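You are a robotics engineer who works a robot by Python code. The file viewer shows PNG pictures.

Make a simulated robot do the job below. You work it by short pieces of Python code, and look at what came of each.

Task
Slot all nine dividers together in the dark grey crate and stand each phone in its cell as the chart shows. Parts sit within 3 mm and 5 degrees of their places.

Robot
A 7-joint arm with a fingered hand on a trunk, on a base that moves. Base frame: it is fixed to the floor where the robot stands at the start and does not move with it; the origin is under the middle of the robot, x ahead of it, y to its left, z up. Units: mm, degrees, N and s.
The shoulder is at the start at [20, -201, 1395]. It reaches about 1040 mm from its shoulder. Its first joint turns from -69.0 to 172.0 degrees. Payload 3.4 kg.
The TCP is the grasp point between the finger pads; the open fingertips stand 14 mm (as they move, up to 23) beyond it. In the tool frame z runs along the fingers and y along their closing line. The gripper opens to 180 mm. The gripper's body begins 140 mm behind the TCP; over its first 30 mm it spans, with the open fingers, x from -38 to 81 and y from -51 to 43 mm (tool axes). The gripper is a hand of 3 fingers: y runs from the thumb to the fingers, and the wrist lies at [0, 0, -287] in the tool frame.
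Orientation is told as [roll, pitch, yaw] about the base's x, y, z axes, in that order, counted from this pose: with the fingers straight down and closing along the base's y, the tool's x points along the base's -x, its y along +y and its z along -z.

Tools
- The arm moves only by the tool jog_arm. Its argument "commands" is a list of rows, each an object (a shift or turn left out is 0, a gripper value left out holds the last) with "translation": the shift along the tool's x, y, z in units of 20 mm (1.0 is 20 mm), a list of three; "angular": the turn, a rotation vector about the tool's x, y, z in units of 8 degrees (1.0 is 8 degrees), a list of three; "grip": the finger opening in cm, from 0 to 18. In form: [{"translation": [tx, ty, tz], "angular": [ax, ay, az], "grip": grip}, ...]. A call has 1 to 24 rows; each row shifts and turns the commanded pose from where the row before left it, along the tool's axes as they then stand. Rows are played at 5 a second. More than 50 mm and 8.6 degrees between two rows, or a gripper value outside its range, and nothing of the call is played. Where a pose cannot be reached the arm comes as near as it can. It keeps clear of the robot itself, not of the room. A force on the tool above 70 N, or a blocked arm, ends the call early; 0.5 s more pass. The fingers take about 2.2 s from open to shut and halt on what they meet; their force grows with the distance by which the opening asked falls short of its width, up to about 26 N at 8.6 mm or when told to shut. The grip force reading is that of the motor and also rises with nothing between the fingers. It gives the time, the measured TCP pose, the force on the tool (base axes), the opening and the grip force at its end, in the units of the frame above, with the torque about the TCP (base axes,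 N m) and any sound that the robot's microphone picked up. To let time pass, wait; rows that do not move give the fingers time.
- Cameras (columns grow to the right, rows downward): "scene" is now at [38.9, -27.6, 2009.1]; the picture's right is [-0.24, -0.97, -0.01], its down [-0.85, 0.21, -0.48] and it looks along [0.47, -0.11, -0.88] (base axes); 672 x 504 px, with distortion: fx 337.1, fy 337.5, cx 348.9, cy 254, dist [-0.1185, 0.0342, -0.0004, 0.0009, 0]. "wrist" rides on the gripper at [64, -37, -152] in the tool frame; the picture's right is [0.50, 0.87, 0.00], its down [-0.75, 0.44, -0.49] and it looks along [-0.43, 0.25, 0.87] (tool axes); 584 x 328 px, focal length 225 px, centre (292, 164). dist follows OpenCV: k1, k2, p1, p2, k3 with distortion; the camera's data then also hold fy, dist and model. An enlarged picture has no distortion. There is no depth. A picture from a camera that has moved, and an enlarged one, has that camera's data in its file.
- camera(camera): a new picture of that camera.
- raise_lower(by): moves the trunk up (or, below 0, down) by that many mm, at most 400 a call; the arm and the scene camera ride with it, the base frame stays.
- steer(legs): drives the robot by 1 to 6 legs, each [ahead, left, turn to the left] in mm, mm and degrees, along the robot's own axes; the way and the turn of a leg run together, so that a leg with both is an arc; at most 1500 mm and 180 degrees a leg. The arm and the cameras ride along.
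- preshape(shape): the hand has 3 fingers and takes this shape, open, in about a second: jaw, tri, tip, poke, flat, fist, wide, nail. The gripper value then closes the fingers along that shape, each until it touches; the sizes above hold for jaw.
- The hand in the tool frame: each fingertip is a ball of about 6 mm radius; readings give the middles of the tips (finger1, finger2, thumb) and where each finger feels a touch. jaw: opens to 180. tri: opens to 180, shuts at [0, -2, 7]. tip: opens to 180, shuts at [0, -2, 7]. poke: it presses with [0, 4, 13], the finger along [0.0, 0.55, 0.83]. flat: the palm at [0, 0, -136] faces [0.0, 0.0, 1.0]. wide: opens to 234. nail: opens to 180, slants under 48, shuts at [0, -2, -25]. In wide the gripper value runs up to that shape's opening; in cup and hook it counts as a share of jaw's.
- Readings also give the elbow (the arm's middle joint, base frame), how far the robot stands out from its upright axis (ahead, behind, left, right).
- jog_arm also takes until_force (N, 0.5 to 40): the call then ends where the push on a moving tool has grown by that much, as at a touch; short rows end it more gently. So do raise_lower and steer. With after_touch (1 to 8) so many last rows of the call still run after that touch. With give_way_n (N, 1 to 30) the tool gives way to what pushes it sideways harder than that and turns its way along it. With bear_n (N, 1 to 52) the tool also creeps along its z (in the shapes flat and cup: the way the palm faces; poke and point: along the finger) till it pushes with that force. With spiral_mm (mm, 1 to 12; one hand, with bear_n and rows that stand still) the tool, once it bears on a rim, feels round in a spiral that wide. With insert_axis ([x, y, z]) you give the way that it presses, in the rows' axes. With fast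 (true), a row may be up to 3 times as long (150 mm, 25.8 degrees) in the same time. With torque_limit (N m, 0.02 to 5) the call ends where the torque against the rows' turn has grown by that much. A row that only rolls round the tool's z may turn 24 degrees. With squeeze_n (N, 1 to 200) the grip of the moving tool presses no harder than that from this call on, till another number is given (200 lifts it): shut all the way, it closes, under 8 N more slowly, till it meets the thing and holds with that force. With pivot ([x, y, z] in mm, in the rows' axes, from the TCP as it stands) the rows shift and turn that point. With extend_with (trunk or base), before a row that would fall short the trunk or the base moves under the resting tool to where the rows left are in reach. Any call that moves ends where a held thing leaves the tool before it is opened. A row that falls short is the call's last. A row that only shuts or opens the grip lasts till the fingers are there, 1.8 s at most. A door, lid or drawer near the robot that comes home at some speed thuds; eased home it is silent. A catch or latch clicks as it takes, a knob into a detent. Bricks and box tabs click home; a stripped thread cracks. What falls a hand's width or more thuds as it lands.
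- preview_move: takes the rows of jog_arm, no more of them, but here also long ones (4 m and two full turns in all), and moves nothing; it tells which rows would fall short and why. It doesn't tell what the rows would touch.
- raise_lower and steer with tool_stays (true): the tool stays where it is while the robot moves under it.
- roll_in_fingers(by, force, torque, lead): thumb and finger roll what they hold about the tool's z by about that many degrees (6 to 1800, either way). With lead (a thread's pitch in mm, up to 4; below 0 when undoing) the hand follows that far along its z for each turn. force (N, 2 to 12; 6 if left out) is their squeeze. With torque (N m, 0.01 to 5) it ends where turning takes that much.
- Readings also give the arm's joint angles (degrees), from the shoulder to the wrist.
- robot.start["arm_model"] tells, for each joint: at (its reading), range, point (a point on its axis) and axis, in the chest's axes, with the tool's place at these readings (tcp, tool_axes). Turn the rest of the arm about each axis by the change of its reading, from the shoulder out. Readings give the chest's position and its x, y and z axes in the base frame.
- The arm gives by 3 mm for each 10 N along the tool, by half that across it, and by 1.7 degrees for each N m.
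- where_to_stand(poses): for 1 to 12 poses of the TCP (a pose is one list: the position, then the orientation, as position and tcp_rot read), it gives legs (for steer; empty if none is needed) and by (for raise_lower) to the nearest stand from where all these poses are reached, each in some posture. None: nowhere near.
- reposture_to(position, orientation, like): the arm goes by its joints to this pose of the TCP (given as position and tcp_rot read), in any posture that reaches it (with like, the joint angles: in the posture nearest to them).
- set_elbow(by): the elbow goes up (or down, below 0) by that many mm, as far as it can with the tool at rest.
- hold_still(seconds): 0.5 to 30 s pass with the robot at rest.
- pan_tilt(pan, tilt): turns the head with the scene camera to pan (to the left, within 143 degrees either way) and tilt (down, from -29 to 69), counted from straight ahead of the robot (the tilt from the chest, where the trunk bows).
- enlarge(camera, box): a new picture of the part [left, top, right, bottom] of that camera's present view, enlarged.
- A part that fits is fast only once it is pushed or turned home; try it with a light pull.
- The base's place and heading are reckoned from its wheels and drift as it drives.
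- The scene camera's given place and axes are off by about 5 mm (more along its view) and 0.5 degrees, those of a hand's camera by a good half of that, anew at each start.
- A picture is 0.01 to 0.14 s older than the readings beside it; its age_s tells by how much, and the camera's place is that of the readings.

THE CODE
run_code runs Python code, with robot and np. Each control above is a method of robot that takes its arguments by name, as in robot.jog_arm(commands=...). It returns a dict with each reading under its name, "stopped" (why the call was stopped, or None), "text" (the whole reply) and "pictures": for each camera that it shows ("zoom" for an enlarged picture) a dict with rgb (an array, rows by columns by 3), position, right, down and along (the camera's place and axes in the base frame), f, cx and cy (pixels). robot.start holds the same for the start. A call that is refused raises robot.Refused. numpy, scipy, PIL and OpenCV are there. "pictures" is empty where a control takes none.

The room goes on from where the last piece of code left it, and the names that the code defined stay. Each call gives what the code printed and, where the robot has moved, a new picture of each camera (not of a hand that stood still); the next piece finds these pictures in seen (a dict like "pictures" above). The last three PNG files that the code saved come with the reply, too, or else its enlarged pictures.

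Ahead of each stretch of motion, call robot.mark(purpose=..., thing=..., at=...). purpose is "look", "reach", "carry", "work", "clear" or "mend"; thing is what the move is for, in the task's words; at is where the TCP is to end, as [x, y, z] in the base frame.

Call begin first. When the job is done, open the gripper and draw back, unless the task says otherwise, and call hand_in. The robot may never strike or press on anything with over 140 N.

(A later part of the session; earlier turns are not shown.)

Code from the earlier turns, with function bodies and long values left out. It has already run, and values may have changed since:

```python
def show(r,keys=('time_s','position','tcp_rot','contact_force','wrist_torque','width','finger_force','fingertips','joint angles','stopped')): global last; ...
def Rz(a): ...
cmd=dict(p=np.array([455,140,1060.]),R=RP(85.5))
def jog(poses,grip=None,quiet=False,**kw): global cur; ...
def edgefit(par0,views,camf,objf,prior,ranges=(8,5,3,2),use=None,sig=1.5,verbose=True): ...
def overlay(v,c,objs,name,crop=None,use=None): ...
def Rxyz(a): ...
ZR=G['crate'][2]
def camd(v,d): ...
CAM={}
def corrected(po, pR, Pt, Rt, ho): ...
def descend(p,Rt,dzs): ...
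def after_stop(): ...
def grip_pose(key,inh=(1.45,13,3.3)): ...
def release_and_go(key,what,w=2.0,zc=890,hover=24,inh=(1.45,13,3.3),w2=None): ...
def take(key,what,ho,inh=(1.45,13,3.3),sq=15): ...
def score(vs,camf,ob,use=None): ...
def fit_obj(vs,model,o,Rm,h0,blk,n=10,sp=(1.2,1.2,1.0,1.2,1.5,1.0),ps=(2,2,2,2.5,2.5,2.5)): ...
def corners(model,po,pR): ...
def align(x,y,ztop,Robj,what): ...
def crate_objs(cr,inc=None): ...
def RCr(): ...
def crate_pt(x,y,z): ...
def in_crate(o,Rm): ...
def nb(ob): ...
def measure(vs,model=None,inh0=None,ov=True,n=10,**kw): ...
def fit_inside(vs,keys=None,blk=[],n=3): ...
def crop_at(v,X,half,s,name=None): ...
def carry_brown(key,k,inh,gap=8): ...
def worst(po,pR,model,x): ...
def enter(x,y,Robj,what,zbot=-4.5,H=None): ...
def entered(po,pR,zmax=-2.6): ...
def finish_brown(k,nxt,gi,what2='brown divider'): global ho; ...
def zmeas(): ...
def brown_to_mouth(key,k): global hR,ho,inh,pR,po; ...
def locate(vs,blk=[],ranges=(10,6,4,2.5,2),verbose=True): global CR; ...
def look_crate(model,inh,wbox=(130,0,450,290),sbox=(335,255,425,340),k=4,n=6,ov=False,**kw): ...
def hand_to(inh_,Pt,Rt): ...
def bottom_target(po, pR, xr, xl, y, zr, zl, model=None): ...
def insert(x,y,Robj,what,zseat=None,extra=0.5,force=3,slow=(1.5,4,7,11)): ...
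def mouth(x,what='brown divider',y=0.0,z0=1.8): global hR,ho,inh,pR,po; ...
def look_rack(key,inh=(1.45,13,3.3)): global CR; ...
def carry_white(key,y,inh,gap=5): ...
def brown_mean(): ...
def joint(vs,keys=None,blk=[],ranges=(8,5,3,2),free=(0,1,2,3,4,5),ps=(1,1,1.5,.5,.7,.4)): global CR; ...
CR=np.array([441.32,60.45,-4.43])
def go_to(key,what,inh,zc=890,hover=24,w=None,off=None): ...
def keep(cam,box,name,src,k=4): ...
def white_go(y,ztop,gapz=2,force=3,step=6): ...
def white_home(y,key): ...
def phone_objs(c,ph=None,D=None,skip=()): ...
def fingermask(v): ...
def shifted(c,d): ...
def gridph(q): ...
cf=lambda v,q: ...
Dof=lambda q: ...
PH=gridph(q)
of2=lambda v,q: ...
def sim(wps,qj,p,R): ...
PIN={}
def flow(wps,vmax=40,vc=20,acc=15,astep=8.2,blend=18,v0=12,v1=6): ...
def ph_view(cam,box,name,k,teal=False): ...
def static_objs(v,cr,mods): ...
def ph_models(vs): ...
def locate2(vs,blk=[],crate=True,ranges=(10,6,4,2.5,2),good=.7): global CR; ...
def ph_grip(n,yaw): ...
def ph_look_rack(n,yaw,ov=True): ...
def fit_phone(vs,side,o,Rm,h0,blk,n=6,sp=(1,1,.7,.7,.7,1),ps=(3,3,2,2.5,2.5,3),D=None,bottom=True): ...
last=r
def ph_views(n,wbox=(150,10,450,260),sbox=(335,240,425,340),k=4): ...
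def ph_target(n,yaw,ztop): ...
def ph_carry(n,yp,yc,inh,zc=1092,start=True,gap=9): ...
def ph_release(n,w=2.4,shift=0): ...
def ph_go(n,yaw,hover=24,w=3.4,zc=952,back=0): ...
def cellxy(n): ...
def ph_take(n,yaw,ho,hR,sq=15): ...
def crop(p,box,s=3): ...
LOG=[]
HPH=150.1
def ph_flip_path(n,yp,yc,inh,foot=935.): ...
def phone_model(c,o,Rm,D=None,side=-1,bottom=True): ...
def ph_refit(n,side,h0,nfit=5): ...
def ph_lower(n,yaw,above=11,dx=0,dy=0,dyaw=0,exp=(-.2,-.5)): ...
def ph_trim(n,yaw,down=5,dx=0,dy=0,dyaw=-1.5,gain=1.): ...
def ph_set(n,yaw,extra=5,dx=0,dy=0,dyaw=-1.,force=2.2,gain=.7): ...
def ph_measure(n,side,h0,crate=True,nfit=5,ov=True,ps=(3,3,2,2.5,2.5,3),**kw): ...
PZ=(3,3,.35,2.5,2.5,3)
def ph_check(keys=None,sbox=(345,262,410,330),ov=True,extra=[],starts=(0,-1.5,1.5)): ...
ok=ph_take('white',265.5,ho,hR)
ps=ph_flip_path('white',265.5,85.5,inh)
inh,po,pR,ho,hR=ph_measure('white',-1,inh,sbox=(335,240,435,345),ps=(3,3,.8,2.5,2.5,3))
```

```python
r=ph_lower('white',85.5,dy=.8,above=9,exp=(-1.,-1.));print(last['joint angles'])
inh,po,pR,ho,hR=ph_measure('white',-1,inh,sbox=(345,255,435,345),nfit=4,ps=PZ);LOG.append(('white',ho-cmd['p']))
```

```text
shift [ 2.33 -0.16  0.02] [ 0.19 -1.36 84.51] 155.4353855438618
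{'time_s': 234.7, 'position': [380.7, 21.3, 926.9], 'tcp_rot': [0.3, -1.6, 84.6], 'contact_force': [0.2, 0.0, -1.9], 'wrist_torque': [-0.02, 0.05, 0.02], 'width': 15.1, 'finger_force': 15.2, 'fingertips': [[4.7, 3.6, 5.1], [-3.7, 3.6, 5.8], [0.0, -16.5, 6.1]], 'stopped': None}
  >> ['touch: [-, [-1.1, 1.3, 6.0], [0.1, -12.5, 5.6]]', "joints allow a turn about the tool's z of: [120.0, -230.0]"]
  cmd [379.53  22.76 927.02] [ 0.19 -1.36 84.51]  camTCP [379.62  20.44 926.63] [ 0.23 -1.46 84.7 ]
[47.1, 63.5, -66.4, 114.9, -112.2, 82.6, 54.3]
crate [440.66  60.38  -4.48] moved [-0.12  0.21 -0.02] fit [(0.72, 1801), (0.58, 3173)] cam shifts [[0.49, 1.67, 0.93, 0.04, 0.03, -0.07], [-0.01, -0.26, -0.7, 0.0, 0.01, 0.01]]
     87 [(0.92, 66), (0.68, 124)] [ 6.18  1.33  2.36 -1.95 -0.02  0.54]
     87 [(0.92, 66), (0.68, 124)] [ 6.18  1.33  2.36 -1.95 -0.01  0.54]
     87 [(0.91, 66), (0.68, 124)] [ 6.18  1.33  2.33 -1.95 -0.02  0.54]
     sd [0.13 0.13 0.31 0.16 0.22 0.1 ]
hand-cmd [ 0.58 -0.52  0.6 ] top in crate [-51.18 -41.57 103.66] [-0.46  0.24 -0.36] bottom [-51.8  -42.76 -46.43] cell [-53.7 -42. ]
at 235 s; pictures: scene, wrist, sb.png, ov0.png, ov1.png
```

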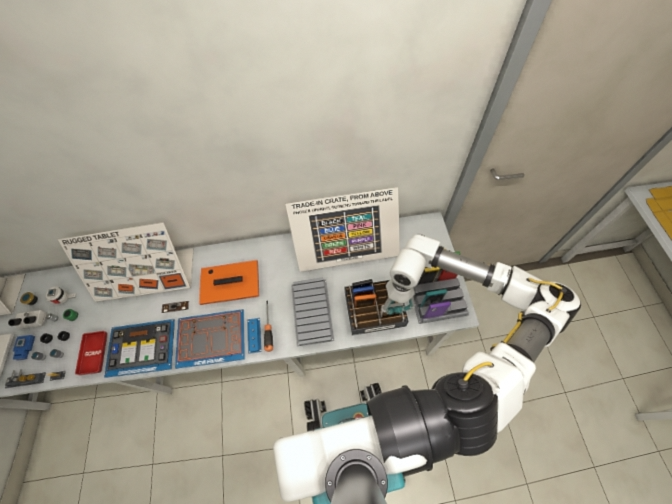

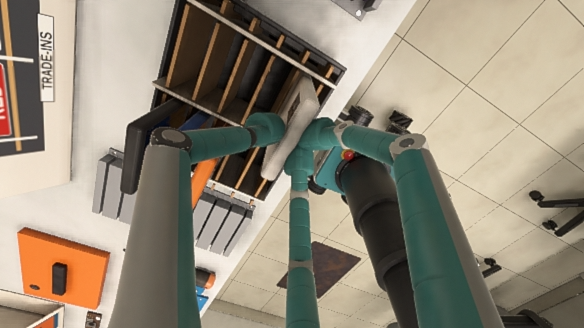

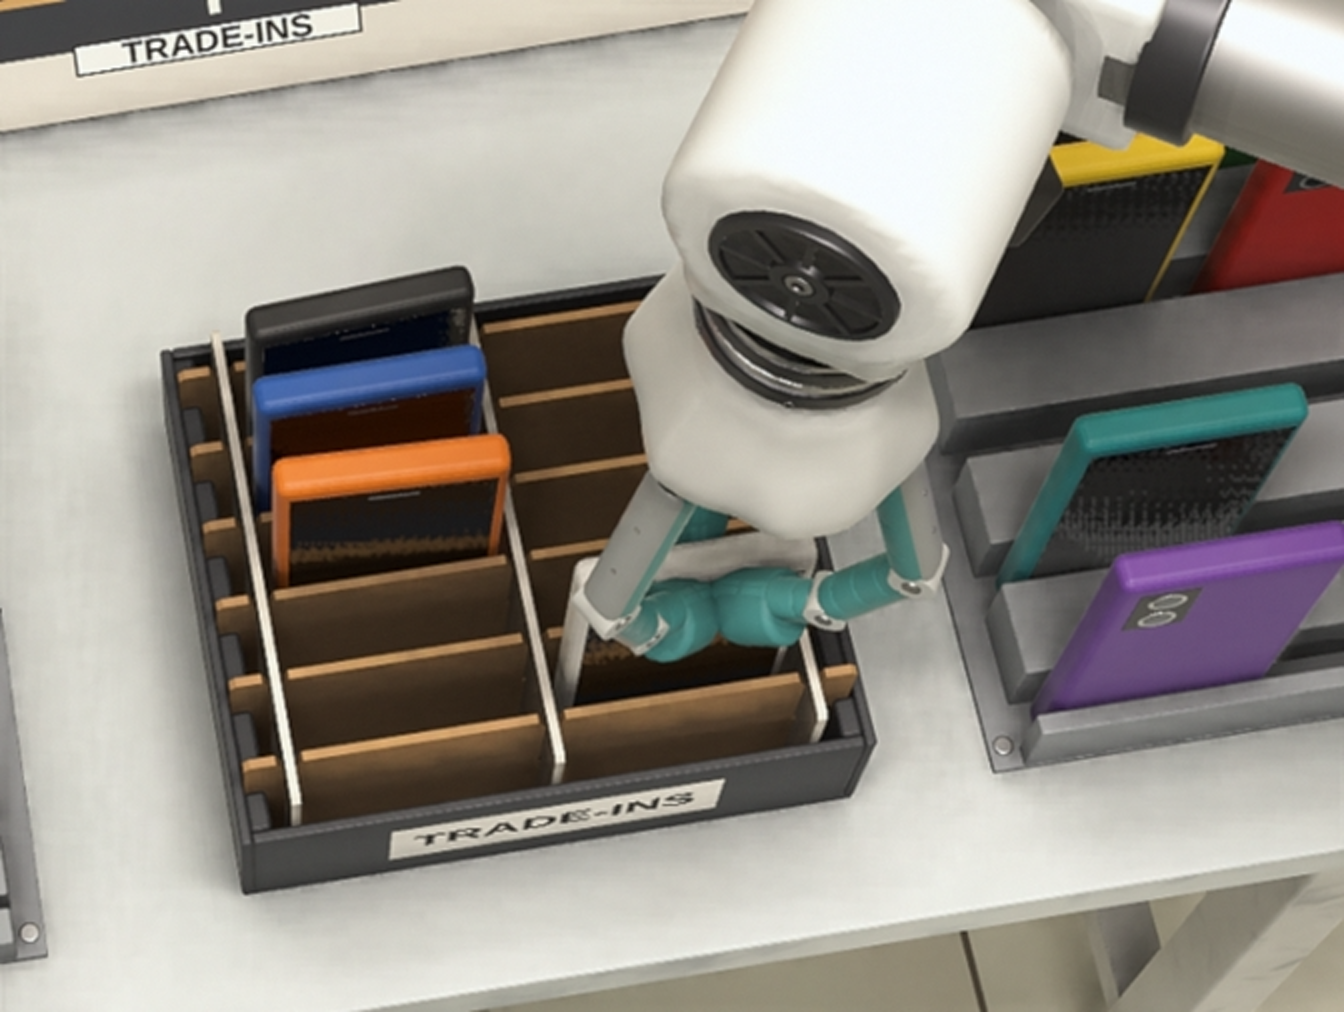

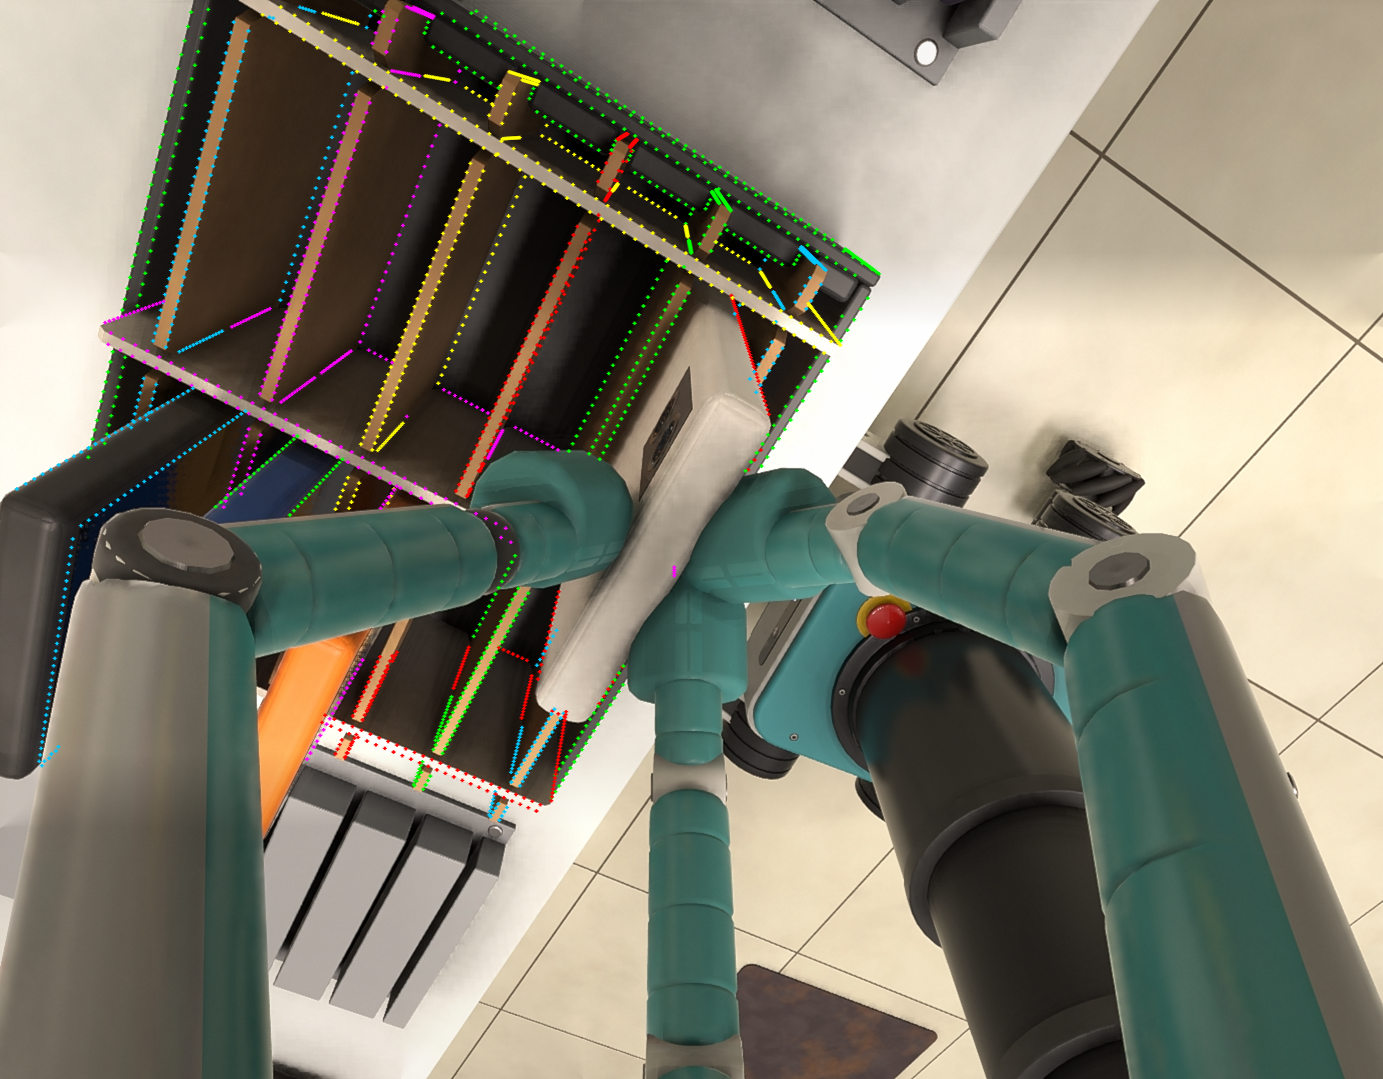

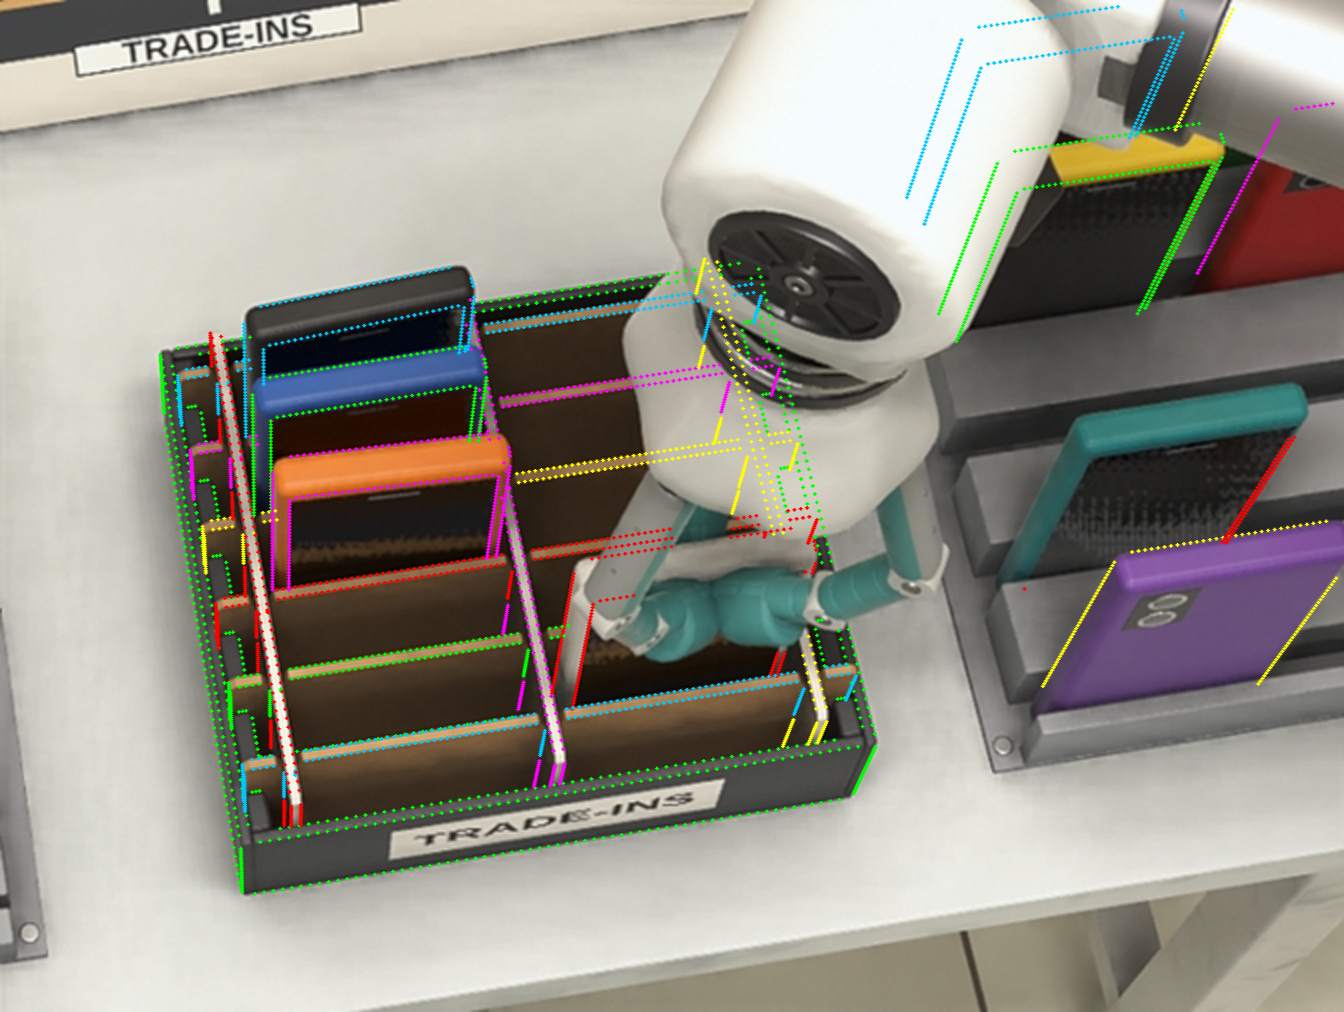

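```python
def ph_release(n,w=2.3,press=.8):
    p=cmd['p']-[0,0,press]
    robot.mark(purpose='clear',thing=n+' phone',at=p.round(1).tolist())
    return jog([(p,cmd['R'])]*2,grip=[None,w])
def ph_finish(n,yaw,side,sbox,dx=0,dyaw=0,gain=.9,tol=1.5):
    global inh,po,pR,ho,hR
    ok=ph_set(n,yaw,dx=dx,dyaw=dyaw,gain=gain);print(ok,last['joint angles'])
    inh,po,pR,ho,hR=ph_measure(n,side,inh,sbox=sbox,nfit=3,ps=PZ,ov=True)
    tp,an=in_crate(po,pR);ft=in_crate(po+pR@[0,0,-HPH],pR)[0];e=.7*ft[:2]+.3*tp[:2]-cellxy(n);print('error',e)
    if ok and abs((an[2]+90)%180-90)<2 and np.linalg.norm(e)<tol:
        ph_release(n)
        h,po,pR,ho,hR=ph_measure(n,side,inh+[.6,0,0,0,0,0],sbox=sbox,nfit=3,ps=(3,3,.8,2.5,2.5,3))
        tp,an=in_crate(po,pR);ft=in_crate(po+pR@[0,0,-HPH],pR)[0];PIN[n]=np.r_[.7*ft[:2]+.3*tp[:2],93.3,0,0,(an[2]+90)%180-90];print('RELEASED',PIN[n][:2]-cellxy(n),PIN[n][5]);return True
    return False
done=ph_finish('white',85.5,-1,(345,255,435,345),dx=-.4)
```

```text
shift [-2.36  0.25 -0.01] [ 0.07 -1.59 84.87] 10.288519197454093
{'time_s': 236.6, 'position': [377.2, 22.3, 917.2], 'tcp_rot': [0.3, -1.5, 84.7], 'contact_force': [-0.6, 0.4, -0.4], 'wrist_torque': [-0.01, -0.04, 0.01], 'width': 15.3, 'finger_force': 15.1, 'fingertips': [[4.7, 3.6, 5.1], [-3.7, 3.6, 5.8], [0.0, -16.5, 6.1]], 'stopped': "stopped in row 7: the force on the tool changed by as much as was asked; the commanded pose now lies on the row's line, as far along as the tool got"}
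  >> ['touch: [-, [-0.9, 1.2, 6.6], [0.5, -13.5, 6.3]]', "joints allow a turn about the tool's z of: [120.0, -230.0]", "stopped in row 7: the force on the tool changed by as much as was asked; the commanded pose now lies on the row's line, as far along as the tool got"]
  cmd [377.17  23.01 913.  ] [ 0.07 -1.59 84.87]  camTCP [376.8   22.73 916.95] [ 0.28 -1.45 84.68]
went 9.688563162136347 expected 10.288519197454093
True [46.1, 63.3, -66.8, 114.6, -113.2, 81.6, 54.4]
crate [440.63  60.41  -4.48] moved [-0.03  0.04  0.  ] fit [(0.73, 1736), (0.57, 3199)] cam shifts [[0.08, -0.06, 0.18, 0.01, -0.01, -0.06], [-0.03, -0.2, -0.63, 0.0, 0.01, 0.0]]
     81 [(0.87, 88), (0.61, 98)] [ 6.37  1.22  2.49 -1.92  0.22  0.6 ]
     81 [(0.87, 88), (0.61, 98)] [ 6.37  1.22  2.49 -1.92  0.22  0.6 ]
     81 [(0.87, 88), (0.61, 98)] [ 6.37  1.22  2.48 -1.92  0.22  0.6 ]
     sd [0.11 0.14 0.3  0.12 0.07 0.11]
hand-cmd [-0.2  -0.26  0.07] top in crate [-54.12 -41.47  93.32] [-0.45  0.48 -0.3 ] bottom [-55.38 -42.65 -56.77] cell [-53.7 -42. ]
error [-1.3 -0.3]
{'time_s': 238.2, 'position': [377.2, 21.2, 915.5], 'tcp_rot': [0.2, -1.5, 84.7], 'contact_force': [0.0, 0.5, -0.2], 'wrist_torque': [0.02, 0.0, -0.04], 'width': 17.4, 'finger_force': 0.0, 'fingertips': [[8.0, 6.8, 5.1], [-5.8, 6.1, 6.5], [0.1, -18.0, 7.0]], 'stopped': None}
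  >> ['touch: [[8.0, 0.1, 5.1], [-5.5, 1.3, 6.9], [-0.2, -12.2, 7.3]]', "joints allow a turn about the tool's z of: [120.0, -230.0]"]
  cmd [377.17  23.01 916.28] [ 0.07 -1.59 84.87]  camTCP [378.59  22.1  915.79] [ 0.25 -1.5  84.61]
crate [440.7   60.39  -4.49] moved [ 0.07 -0.03 -0.02] fit [(0.74, 1753), (0.57, 3171)] cam shifts [[-1.22, 0.83, 0.21, -0.01, 0.0, -0.01], [0.03, -0.23, -0.69, 0.01, 0.0, -0.0]]
     75 [(0.9, 91), (0.51, 99)] [ 5.16  0.19  3.88 -1.43 -0.19  1.05]
     75 [(0.9, 90), (0.51, 99)] [ 5.11  0.23  4.01 -1.44 -0.22  1.04]
     74 [(0.9, 90), (0.51, 99)] [ 5.11  0.22  4.01 -1.44 -0.22  1.05]
     sd [0.15 0.15 0.38 0.12 0.09 0.13]
hand-cmd [ 0.2  -0.11 -0.29] top in crate [-55.02 -42.32  93.53] [0.06 0.04 0.15] bottom [-55.11 -42.15 -56.57] cell [-53.7 -42. ]
RELEASED [-1.38 -0.2 ] 0.14604536909902777
at 238 s; pictures: scene, wrist, sb.png, ov0.png, ov1.png
```

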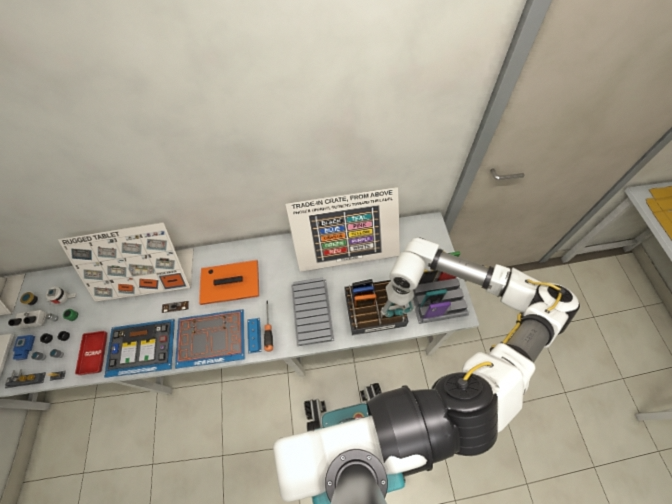

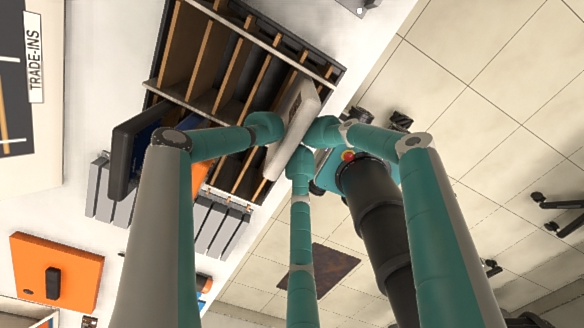

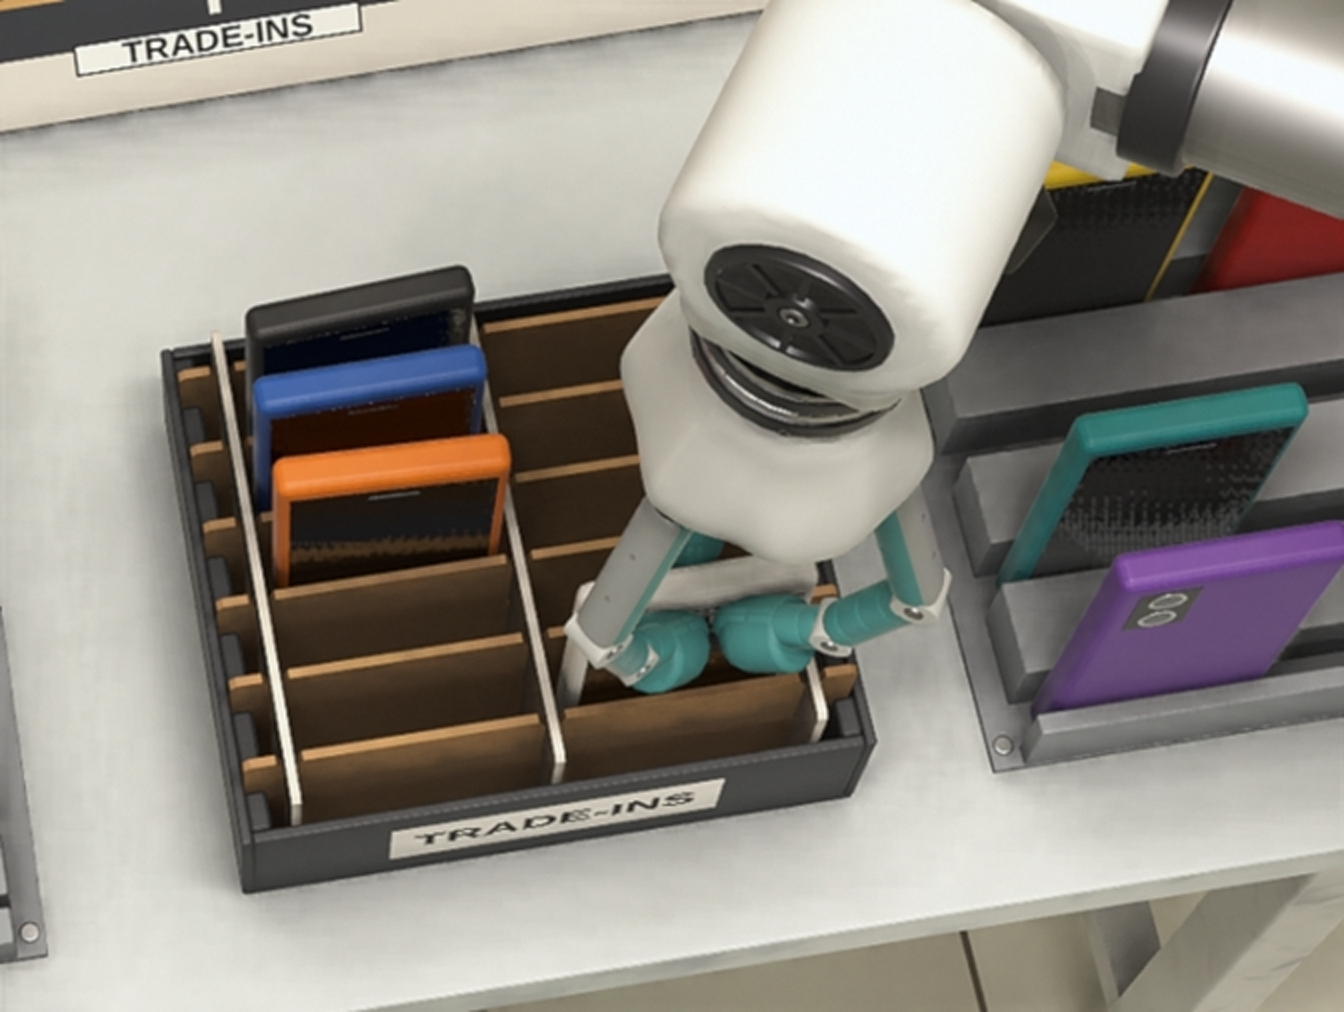

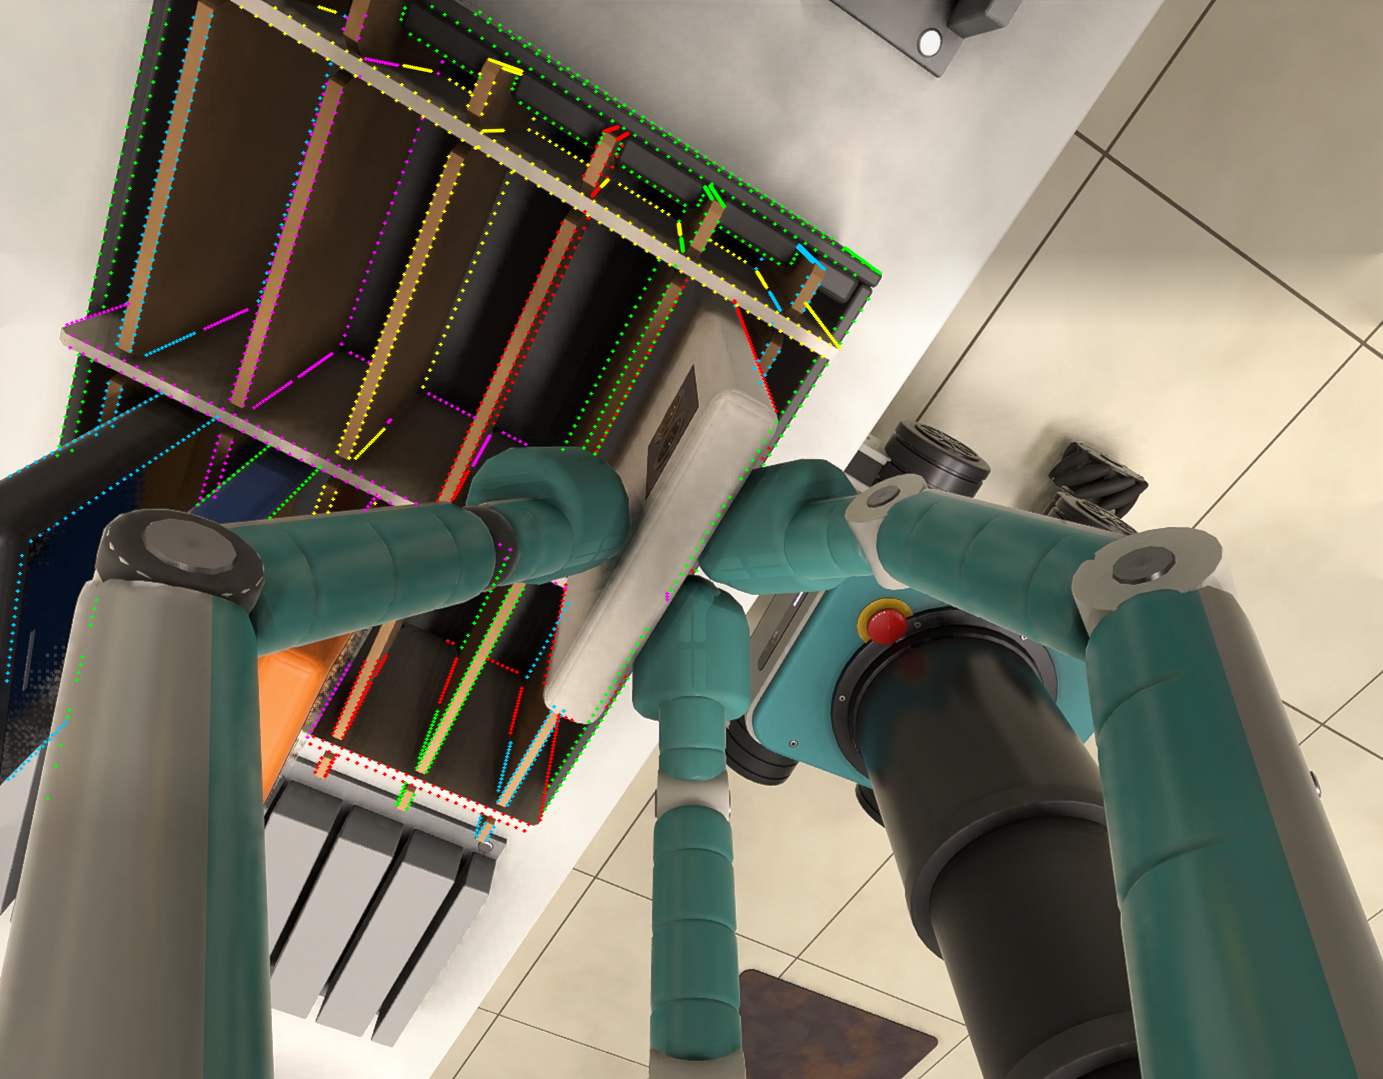

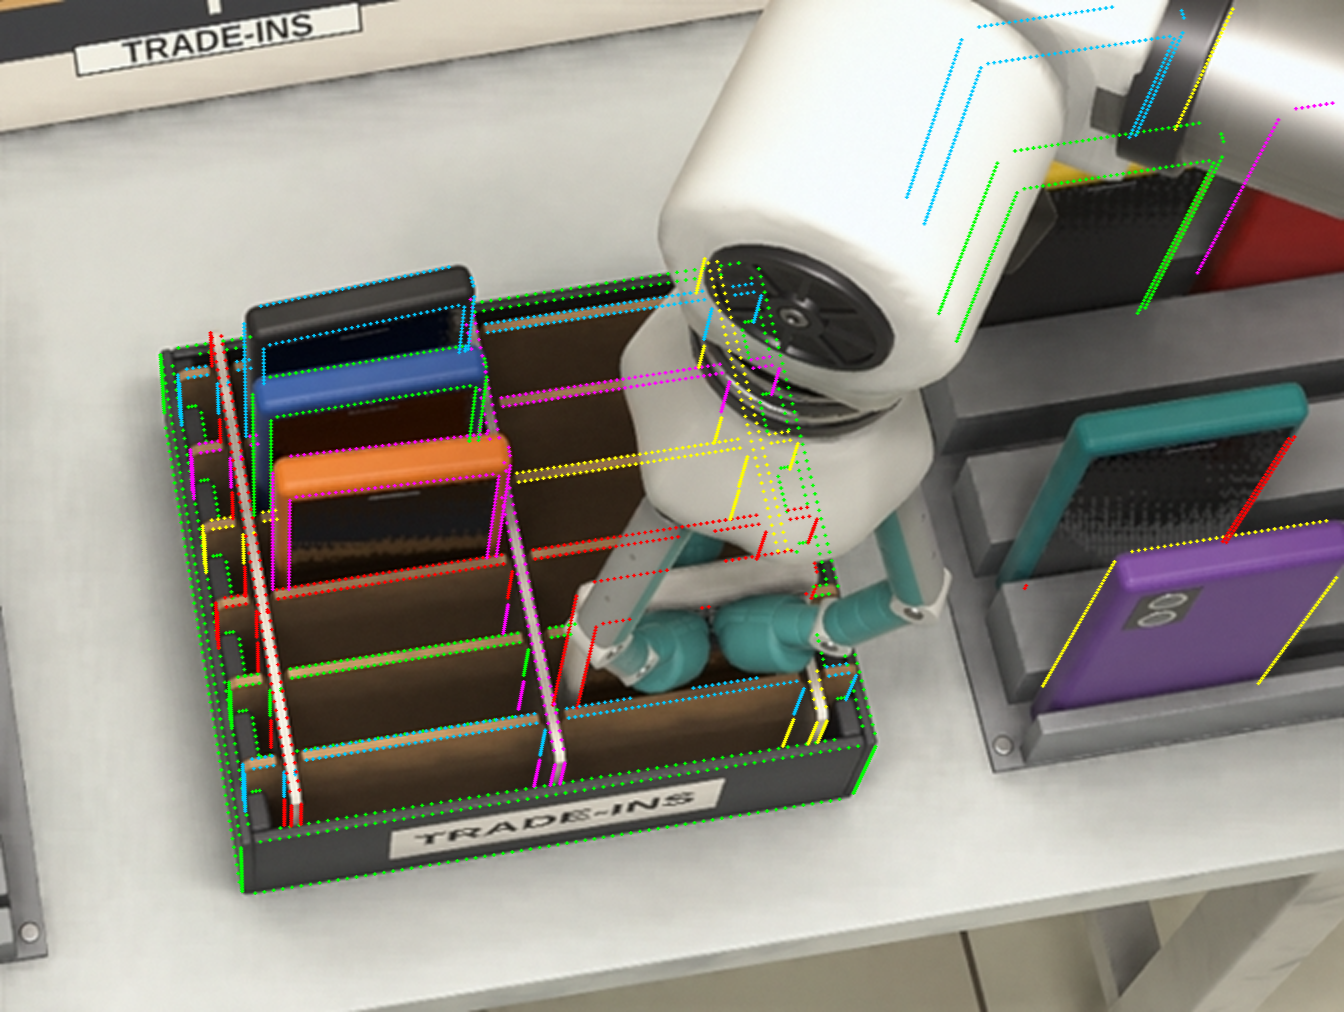

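```python
r=jog([(cmd['p'],cmd['R'])],grip=2.7)
```

```text
{'time_s': 238.9, 'position': [377.2, 21.0, 915.3], 'tcp_rot': [0.3, -1.5, 84.7], 'contact_force': [-0.6, -0.3, 0.4], 'wrist_torque': [-0.02, -0.02, -0.01], 'width': 24.7, 'finger_force': 0.0, 'fingertips': [[10.4, 7.0, 3.4], [-8.4, 5.8, 6.3], [0.3, -18.2, 6.2]], 'stopped': None}
  >> ['mean force: [-0.32, -0.16, -0.22]', 'touch: [-, [-7.9, -0.4, 5.5], [0.2, -12.5, 6.3]]', "joints allow a turn about the tool's z of: [120.0, -230.0]"]
  cmd [377.17  23.01 916.28] [ 0.07 -1.59 84.87]  camTCP [378.54  21.98 915.59] [ 0.27 -1.49 84.61]
at 239 s; pictures: scene, wrist
```

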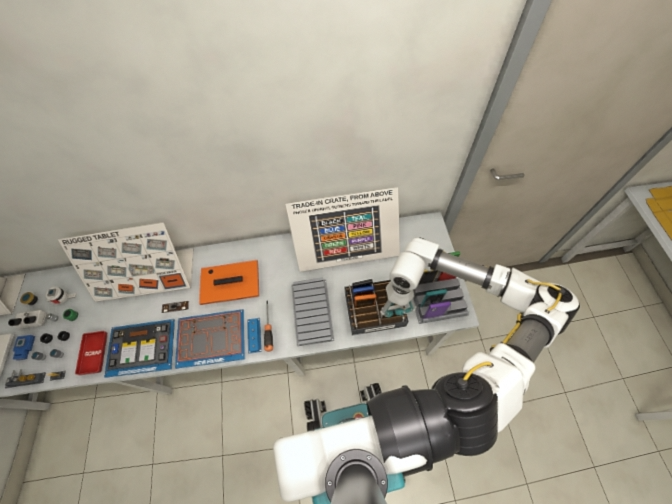

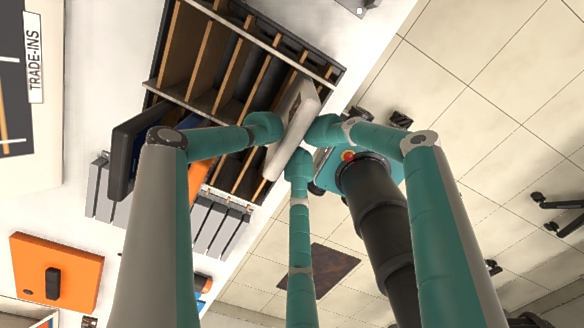

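```python
r=robot.hold_still(seconds=0.5);last=r;show(r,('time_s','position','contact_force','width','finger_force','fingertips'))
ph_view('wrist',[190,40,400,220],'wa2',5,teal=True)
```

```text
{'time_s': 239.4, 'position': [377.2, 21.0, 915.4], 'contact_force': [0.3, -0.8, -1.1], 'width': 23.9, 'finger_force': 0.1, 'fingertips': [[10.4, 7.0, 3.4], [-8.4, 5.8, 6.3], [0.3, -18.2, 6.2]]}
  >> ['mean force: [0.04, -0.28, -0.3]', 'touch: [-, [-8.3, 1.0, 5.7], [-0.4, -11.8, 5.4]]']
at 239 s; pictures: scene, wrist, wa2.png
```

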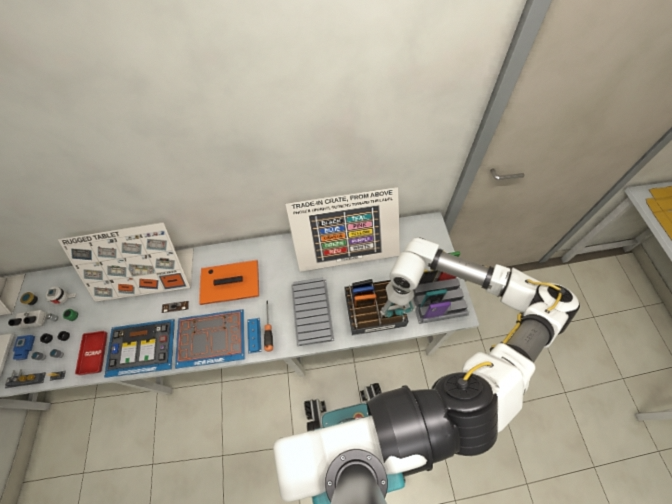

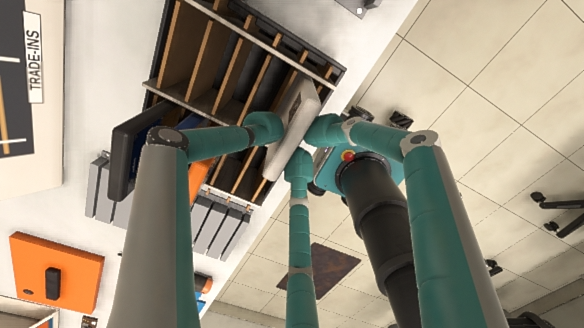

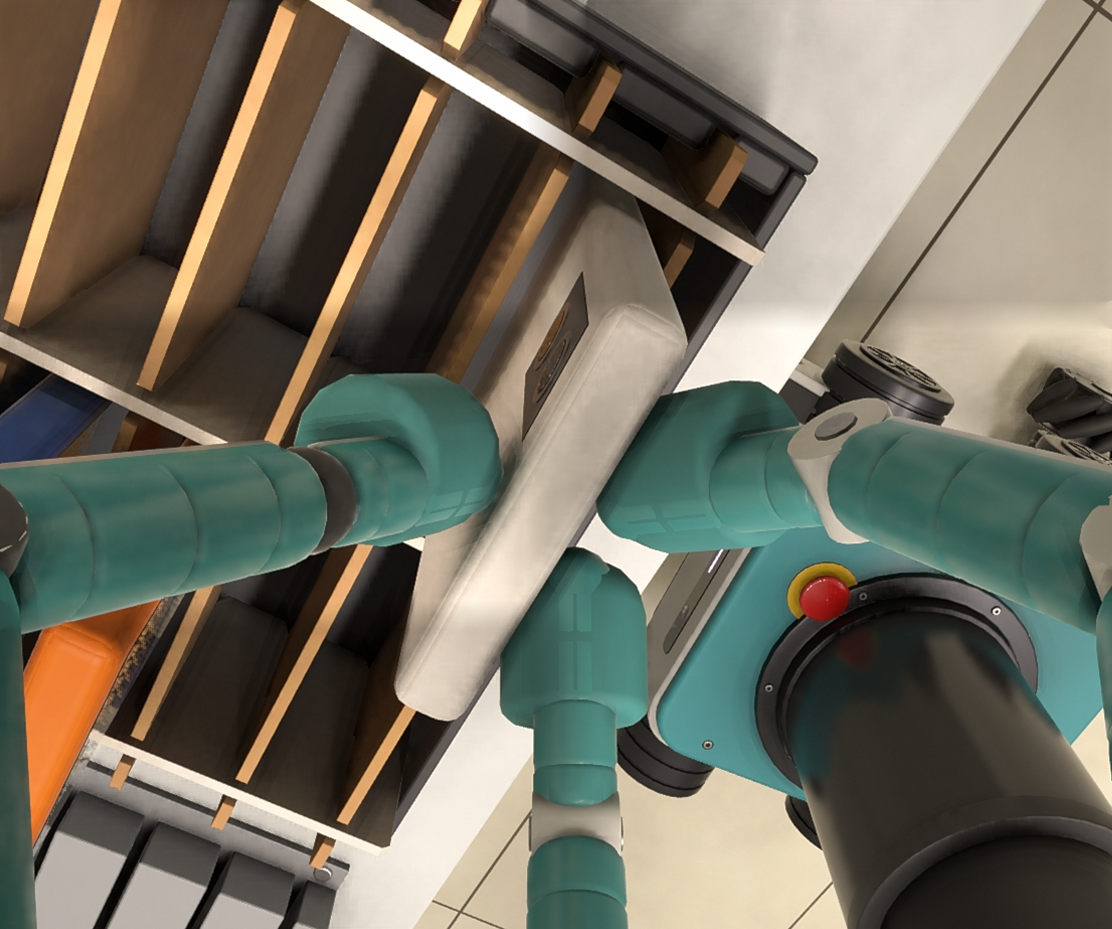

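```python
r=jog([(cmd['p'],cmd['R'])],grip=3.4)
h,po,pR,ho,hR=ph_measure('white',-1,[5.1,.2,4,-1.4,-.2,1],sbox=(345,255,435,345),nfit=2,ps=(3,3,.8,2.5,2.5,3),ov=False) if PIN.pop('white') is not None else None
```

```text
{'time_s': 240.0, 'position': [377.3, 21.1, 915.5], 'tcp_rot': [0.2, -1.5, 84.7], 'contact_force': [-0.3, 0.5, 1.0], 'wrist_torque': [-0.02, 0.03, 0.02], 'width': 35.2, 'finger_force': 0.1, 'fingertips': [[19.6, 11.0, 6.9], [-21.3, 11.7, 7.2], [-0.1, -22.6, 7.1]], 'stopped': None}
  >> ['mean force: [-0.19, -0.11, -0.01]', "joints allow a turn about the tool's z of: [120.0, -230.0]"]
  cmd [377.17  23.01 916.28] [ 0.07 -1.59 84.87]  camTCP [378.6   22.09 915.78] [ 0.24 -1.5  84.61]
crate [440.68  60.39  -4.49] moved [-0.01  0.    0.  ] fit [(0.74, 1681), (0.57, 3145)] cam shifts [[-1.14, 0.76, 0.27, -0.01, 0.02, -0.0], [0.0, -0.29, -0.64, 0.01, 0.0, -0.0]]
     42 [(0.7, 115), (0.26, 127)] [ 5.6   3.29  8.02 -2.61 -0.12  1.2 ]
     19 [(0.59, 113), (0.18, 119)] [ 4.34  2.65  3.48 -1.91 -0.47  1.03]
     sd [0.08 0.18 0.27 0.14 0.06 0.16]
hand-cmd [ 0.24 -0.18 -0.23] top in crate [-54.46 -39.41  97.81] [-1.12  0.11  0.3 ] bottom [-54.72 -42.34 -52.26] cell [-53.7 -42. ]
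at 240 s; pictures: scene, wrist, wb.png, sb.png
```

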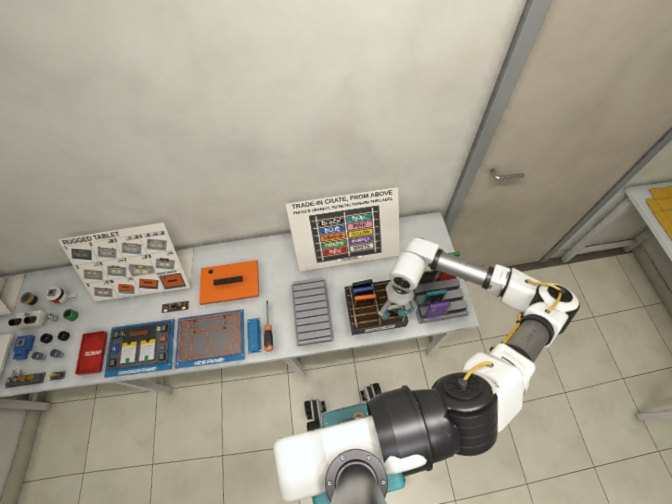

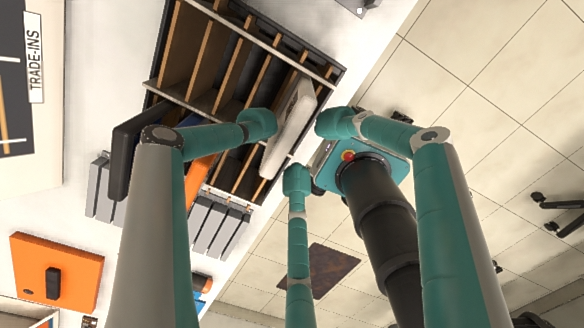

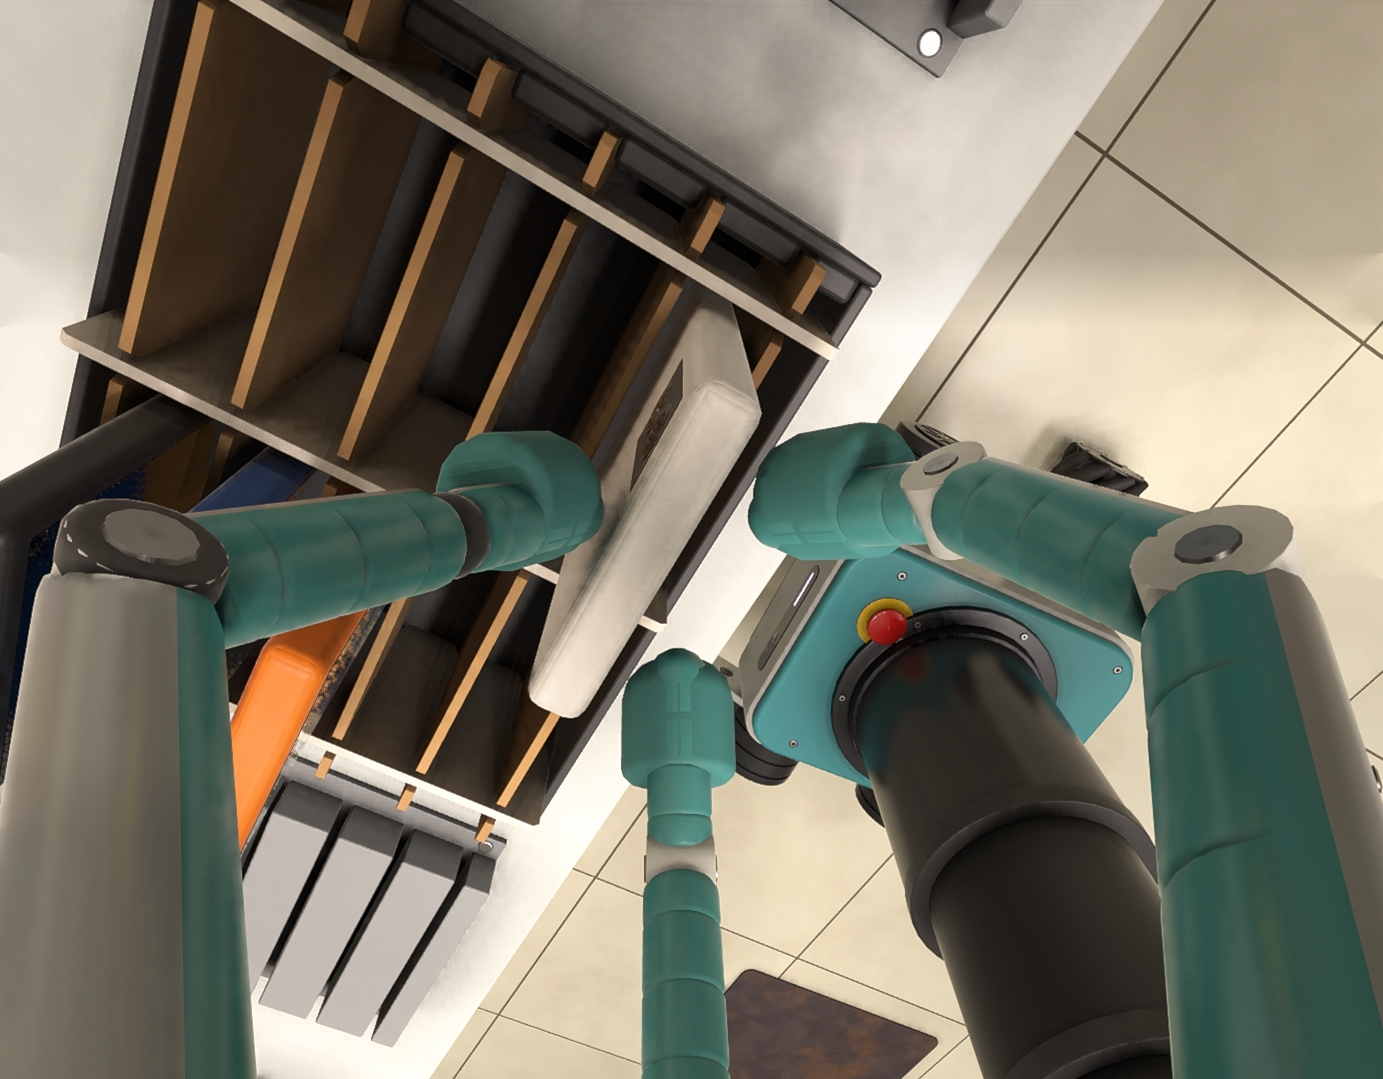

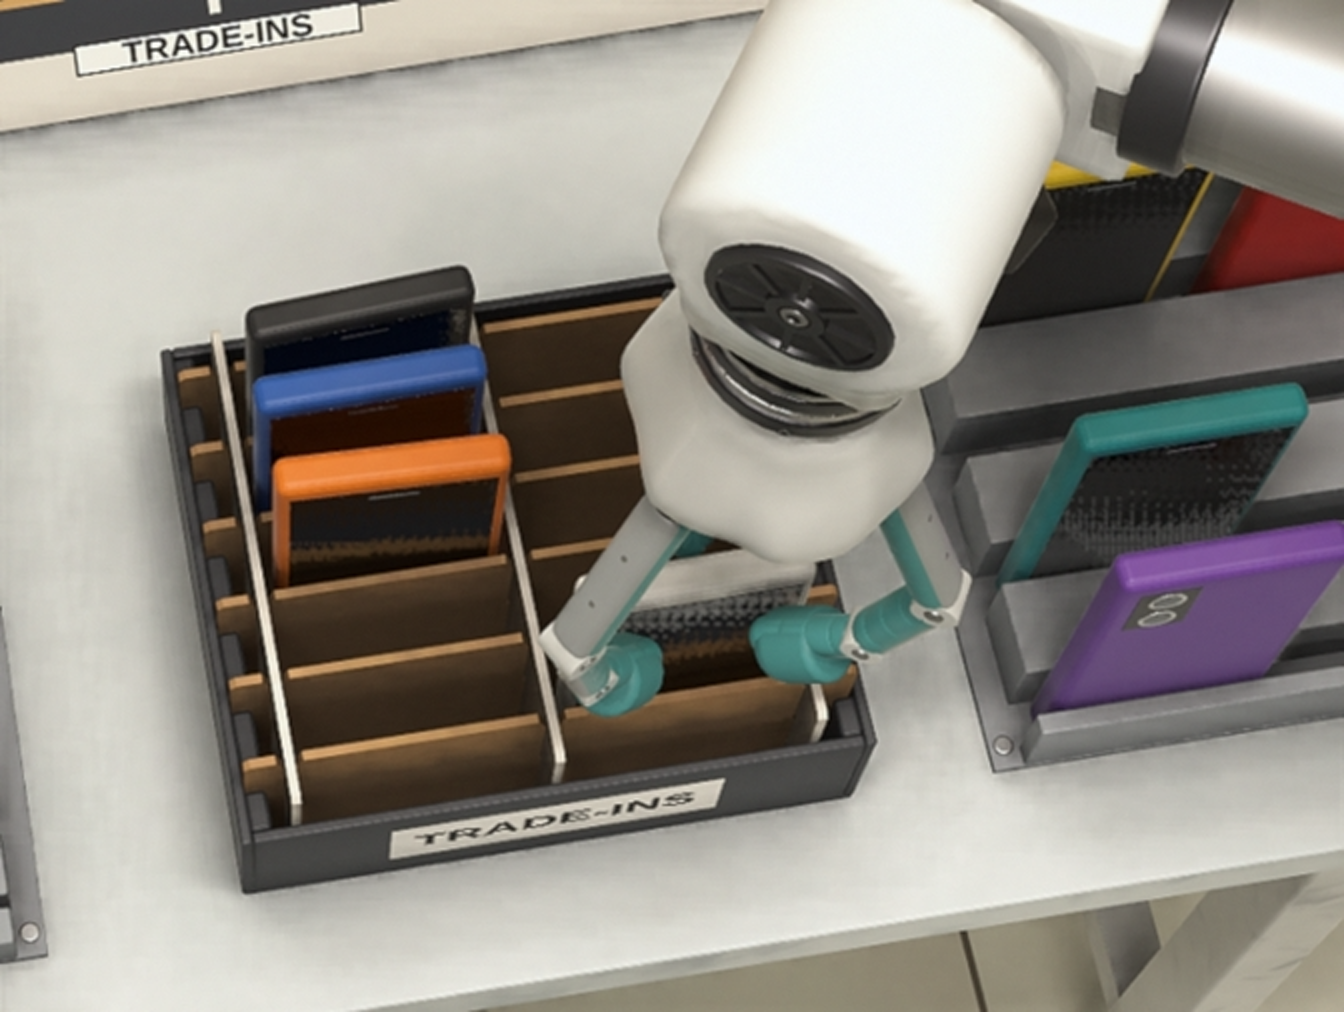

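```python
PIN['white']=np.array([-54.,-42.2,93.3,0,0,.2])
r=ph_go('green',85.5,back=0)
ho,hR=ph_look_rack('green',85.5)
ph_check(sbox=(345,265,412,335),starts=(0,-1.5,1.5,3))
```

```text
14 every row is in reach
{'time_s': 243.5, 'position': [521.8, -250.9, 938.4], 'tcp_rot': [0.1, -0.3, 85.5], 'contact_force': [-0.2, 0.0, -0.4], 'wrist_torque': [-0.01, 0.0, 0.0], 'width': 34.8, 'finger_force': 0.0, 'fingertips': [[19.6, 11.0, 6.9], [-21.3, 11.7, 7.2], [-0.3, -23.2, 6.8]], 'stopped': None}
  >> ["joints allow a turn about the tool's z of: [170.0, -170.0]"]
  cmd [ 522.85 -247.56  939.7 ] [ 0.    0.   85.56]  camTCP [ 522.2  -249.9   939.45] [ 0.16 -0.23 85.56]
crate [440.68  60.39  -4.49] moved [0. 0. 0.] fit [(0.81, 1640)] cam shifts [[-0.61, 2.52, -0.38, 0.05, 0.04, 0.15]]
hand-cmd [-1.52  0.22 -0.55] to go [  1.52   0.08 -22.65] rot [-0.28 -0.17 -0.14]
crate [440.81  60.14  -4.49] moved [ 0.12 -0.25 -0.  ] fit [(0.71, 3006)] cam shifts [[0.08, -0.11, -0.44, -0.0, 0.01, 0.0]]
blue off centre [1.15 1.26] yaw 0.64 [(50, np.float64(1.2)), (46, np.float64(0.2)), (45, np.float64(3.4)), (44, np.float64(-0.5))]
black off centre [-1.77  0.12] yaw 3.3 [(57, np.float64(-1.8)), (48, np.float64(-0.6)), (47, np.float64(-0.6)), (36, np.float64(2.4))]
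orange off centre [-1.33 -0.36] yaw -2.34 [(80, np.float64(-1.3)), (80, np.float64(-1.3)), (72, np.float64(-0.7)), (71, np.float64(-2.6))]
white off centre [-0.81 -0.44] yaw 0.28 [(77, np.float64(-0.8)), (75, np.float64(-1.7)), (40, np.float64(0.6)), (40, np.float64(0.6))]
at 243 s; pictures: scene, wrist, ov0.png, sc.png, ov1.png
```

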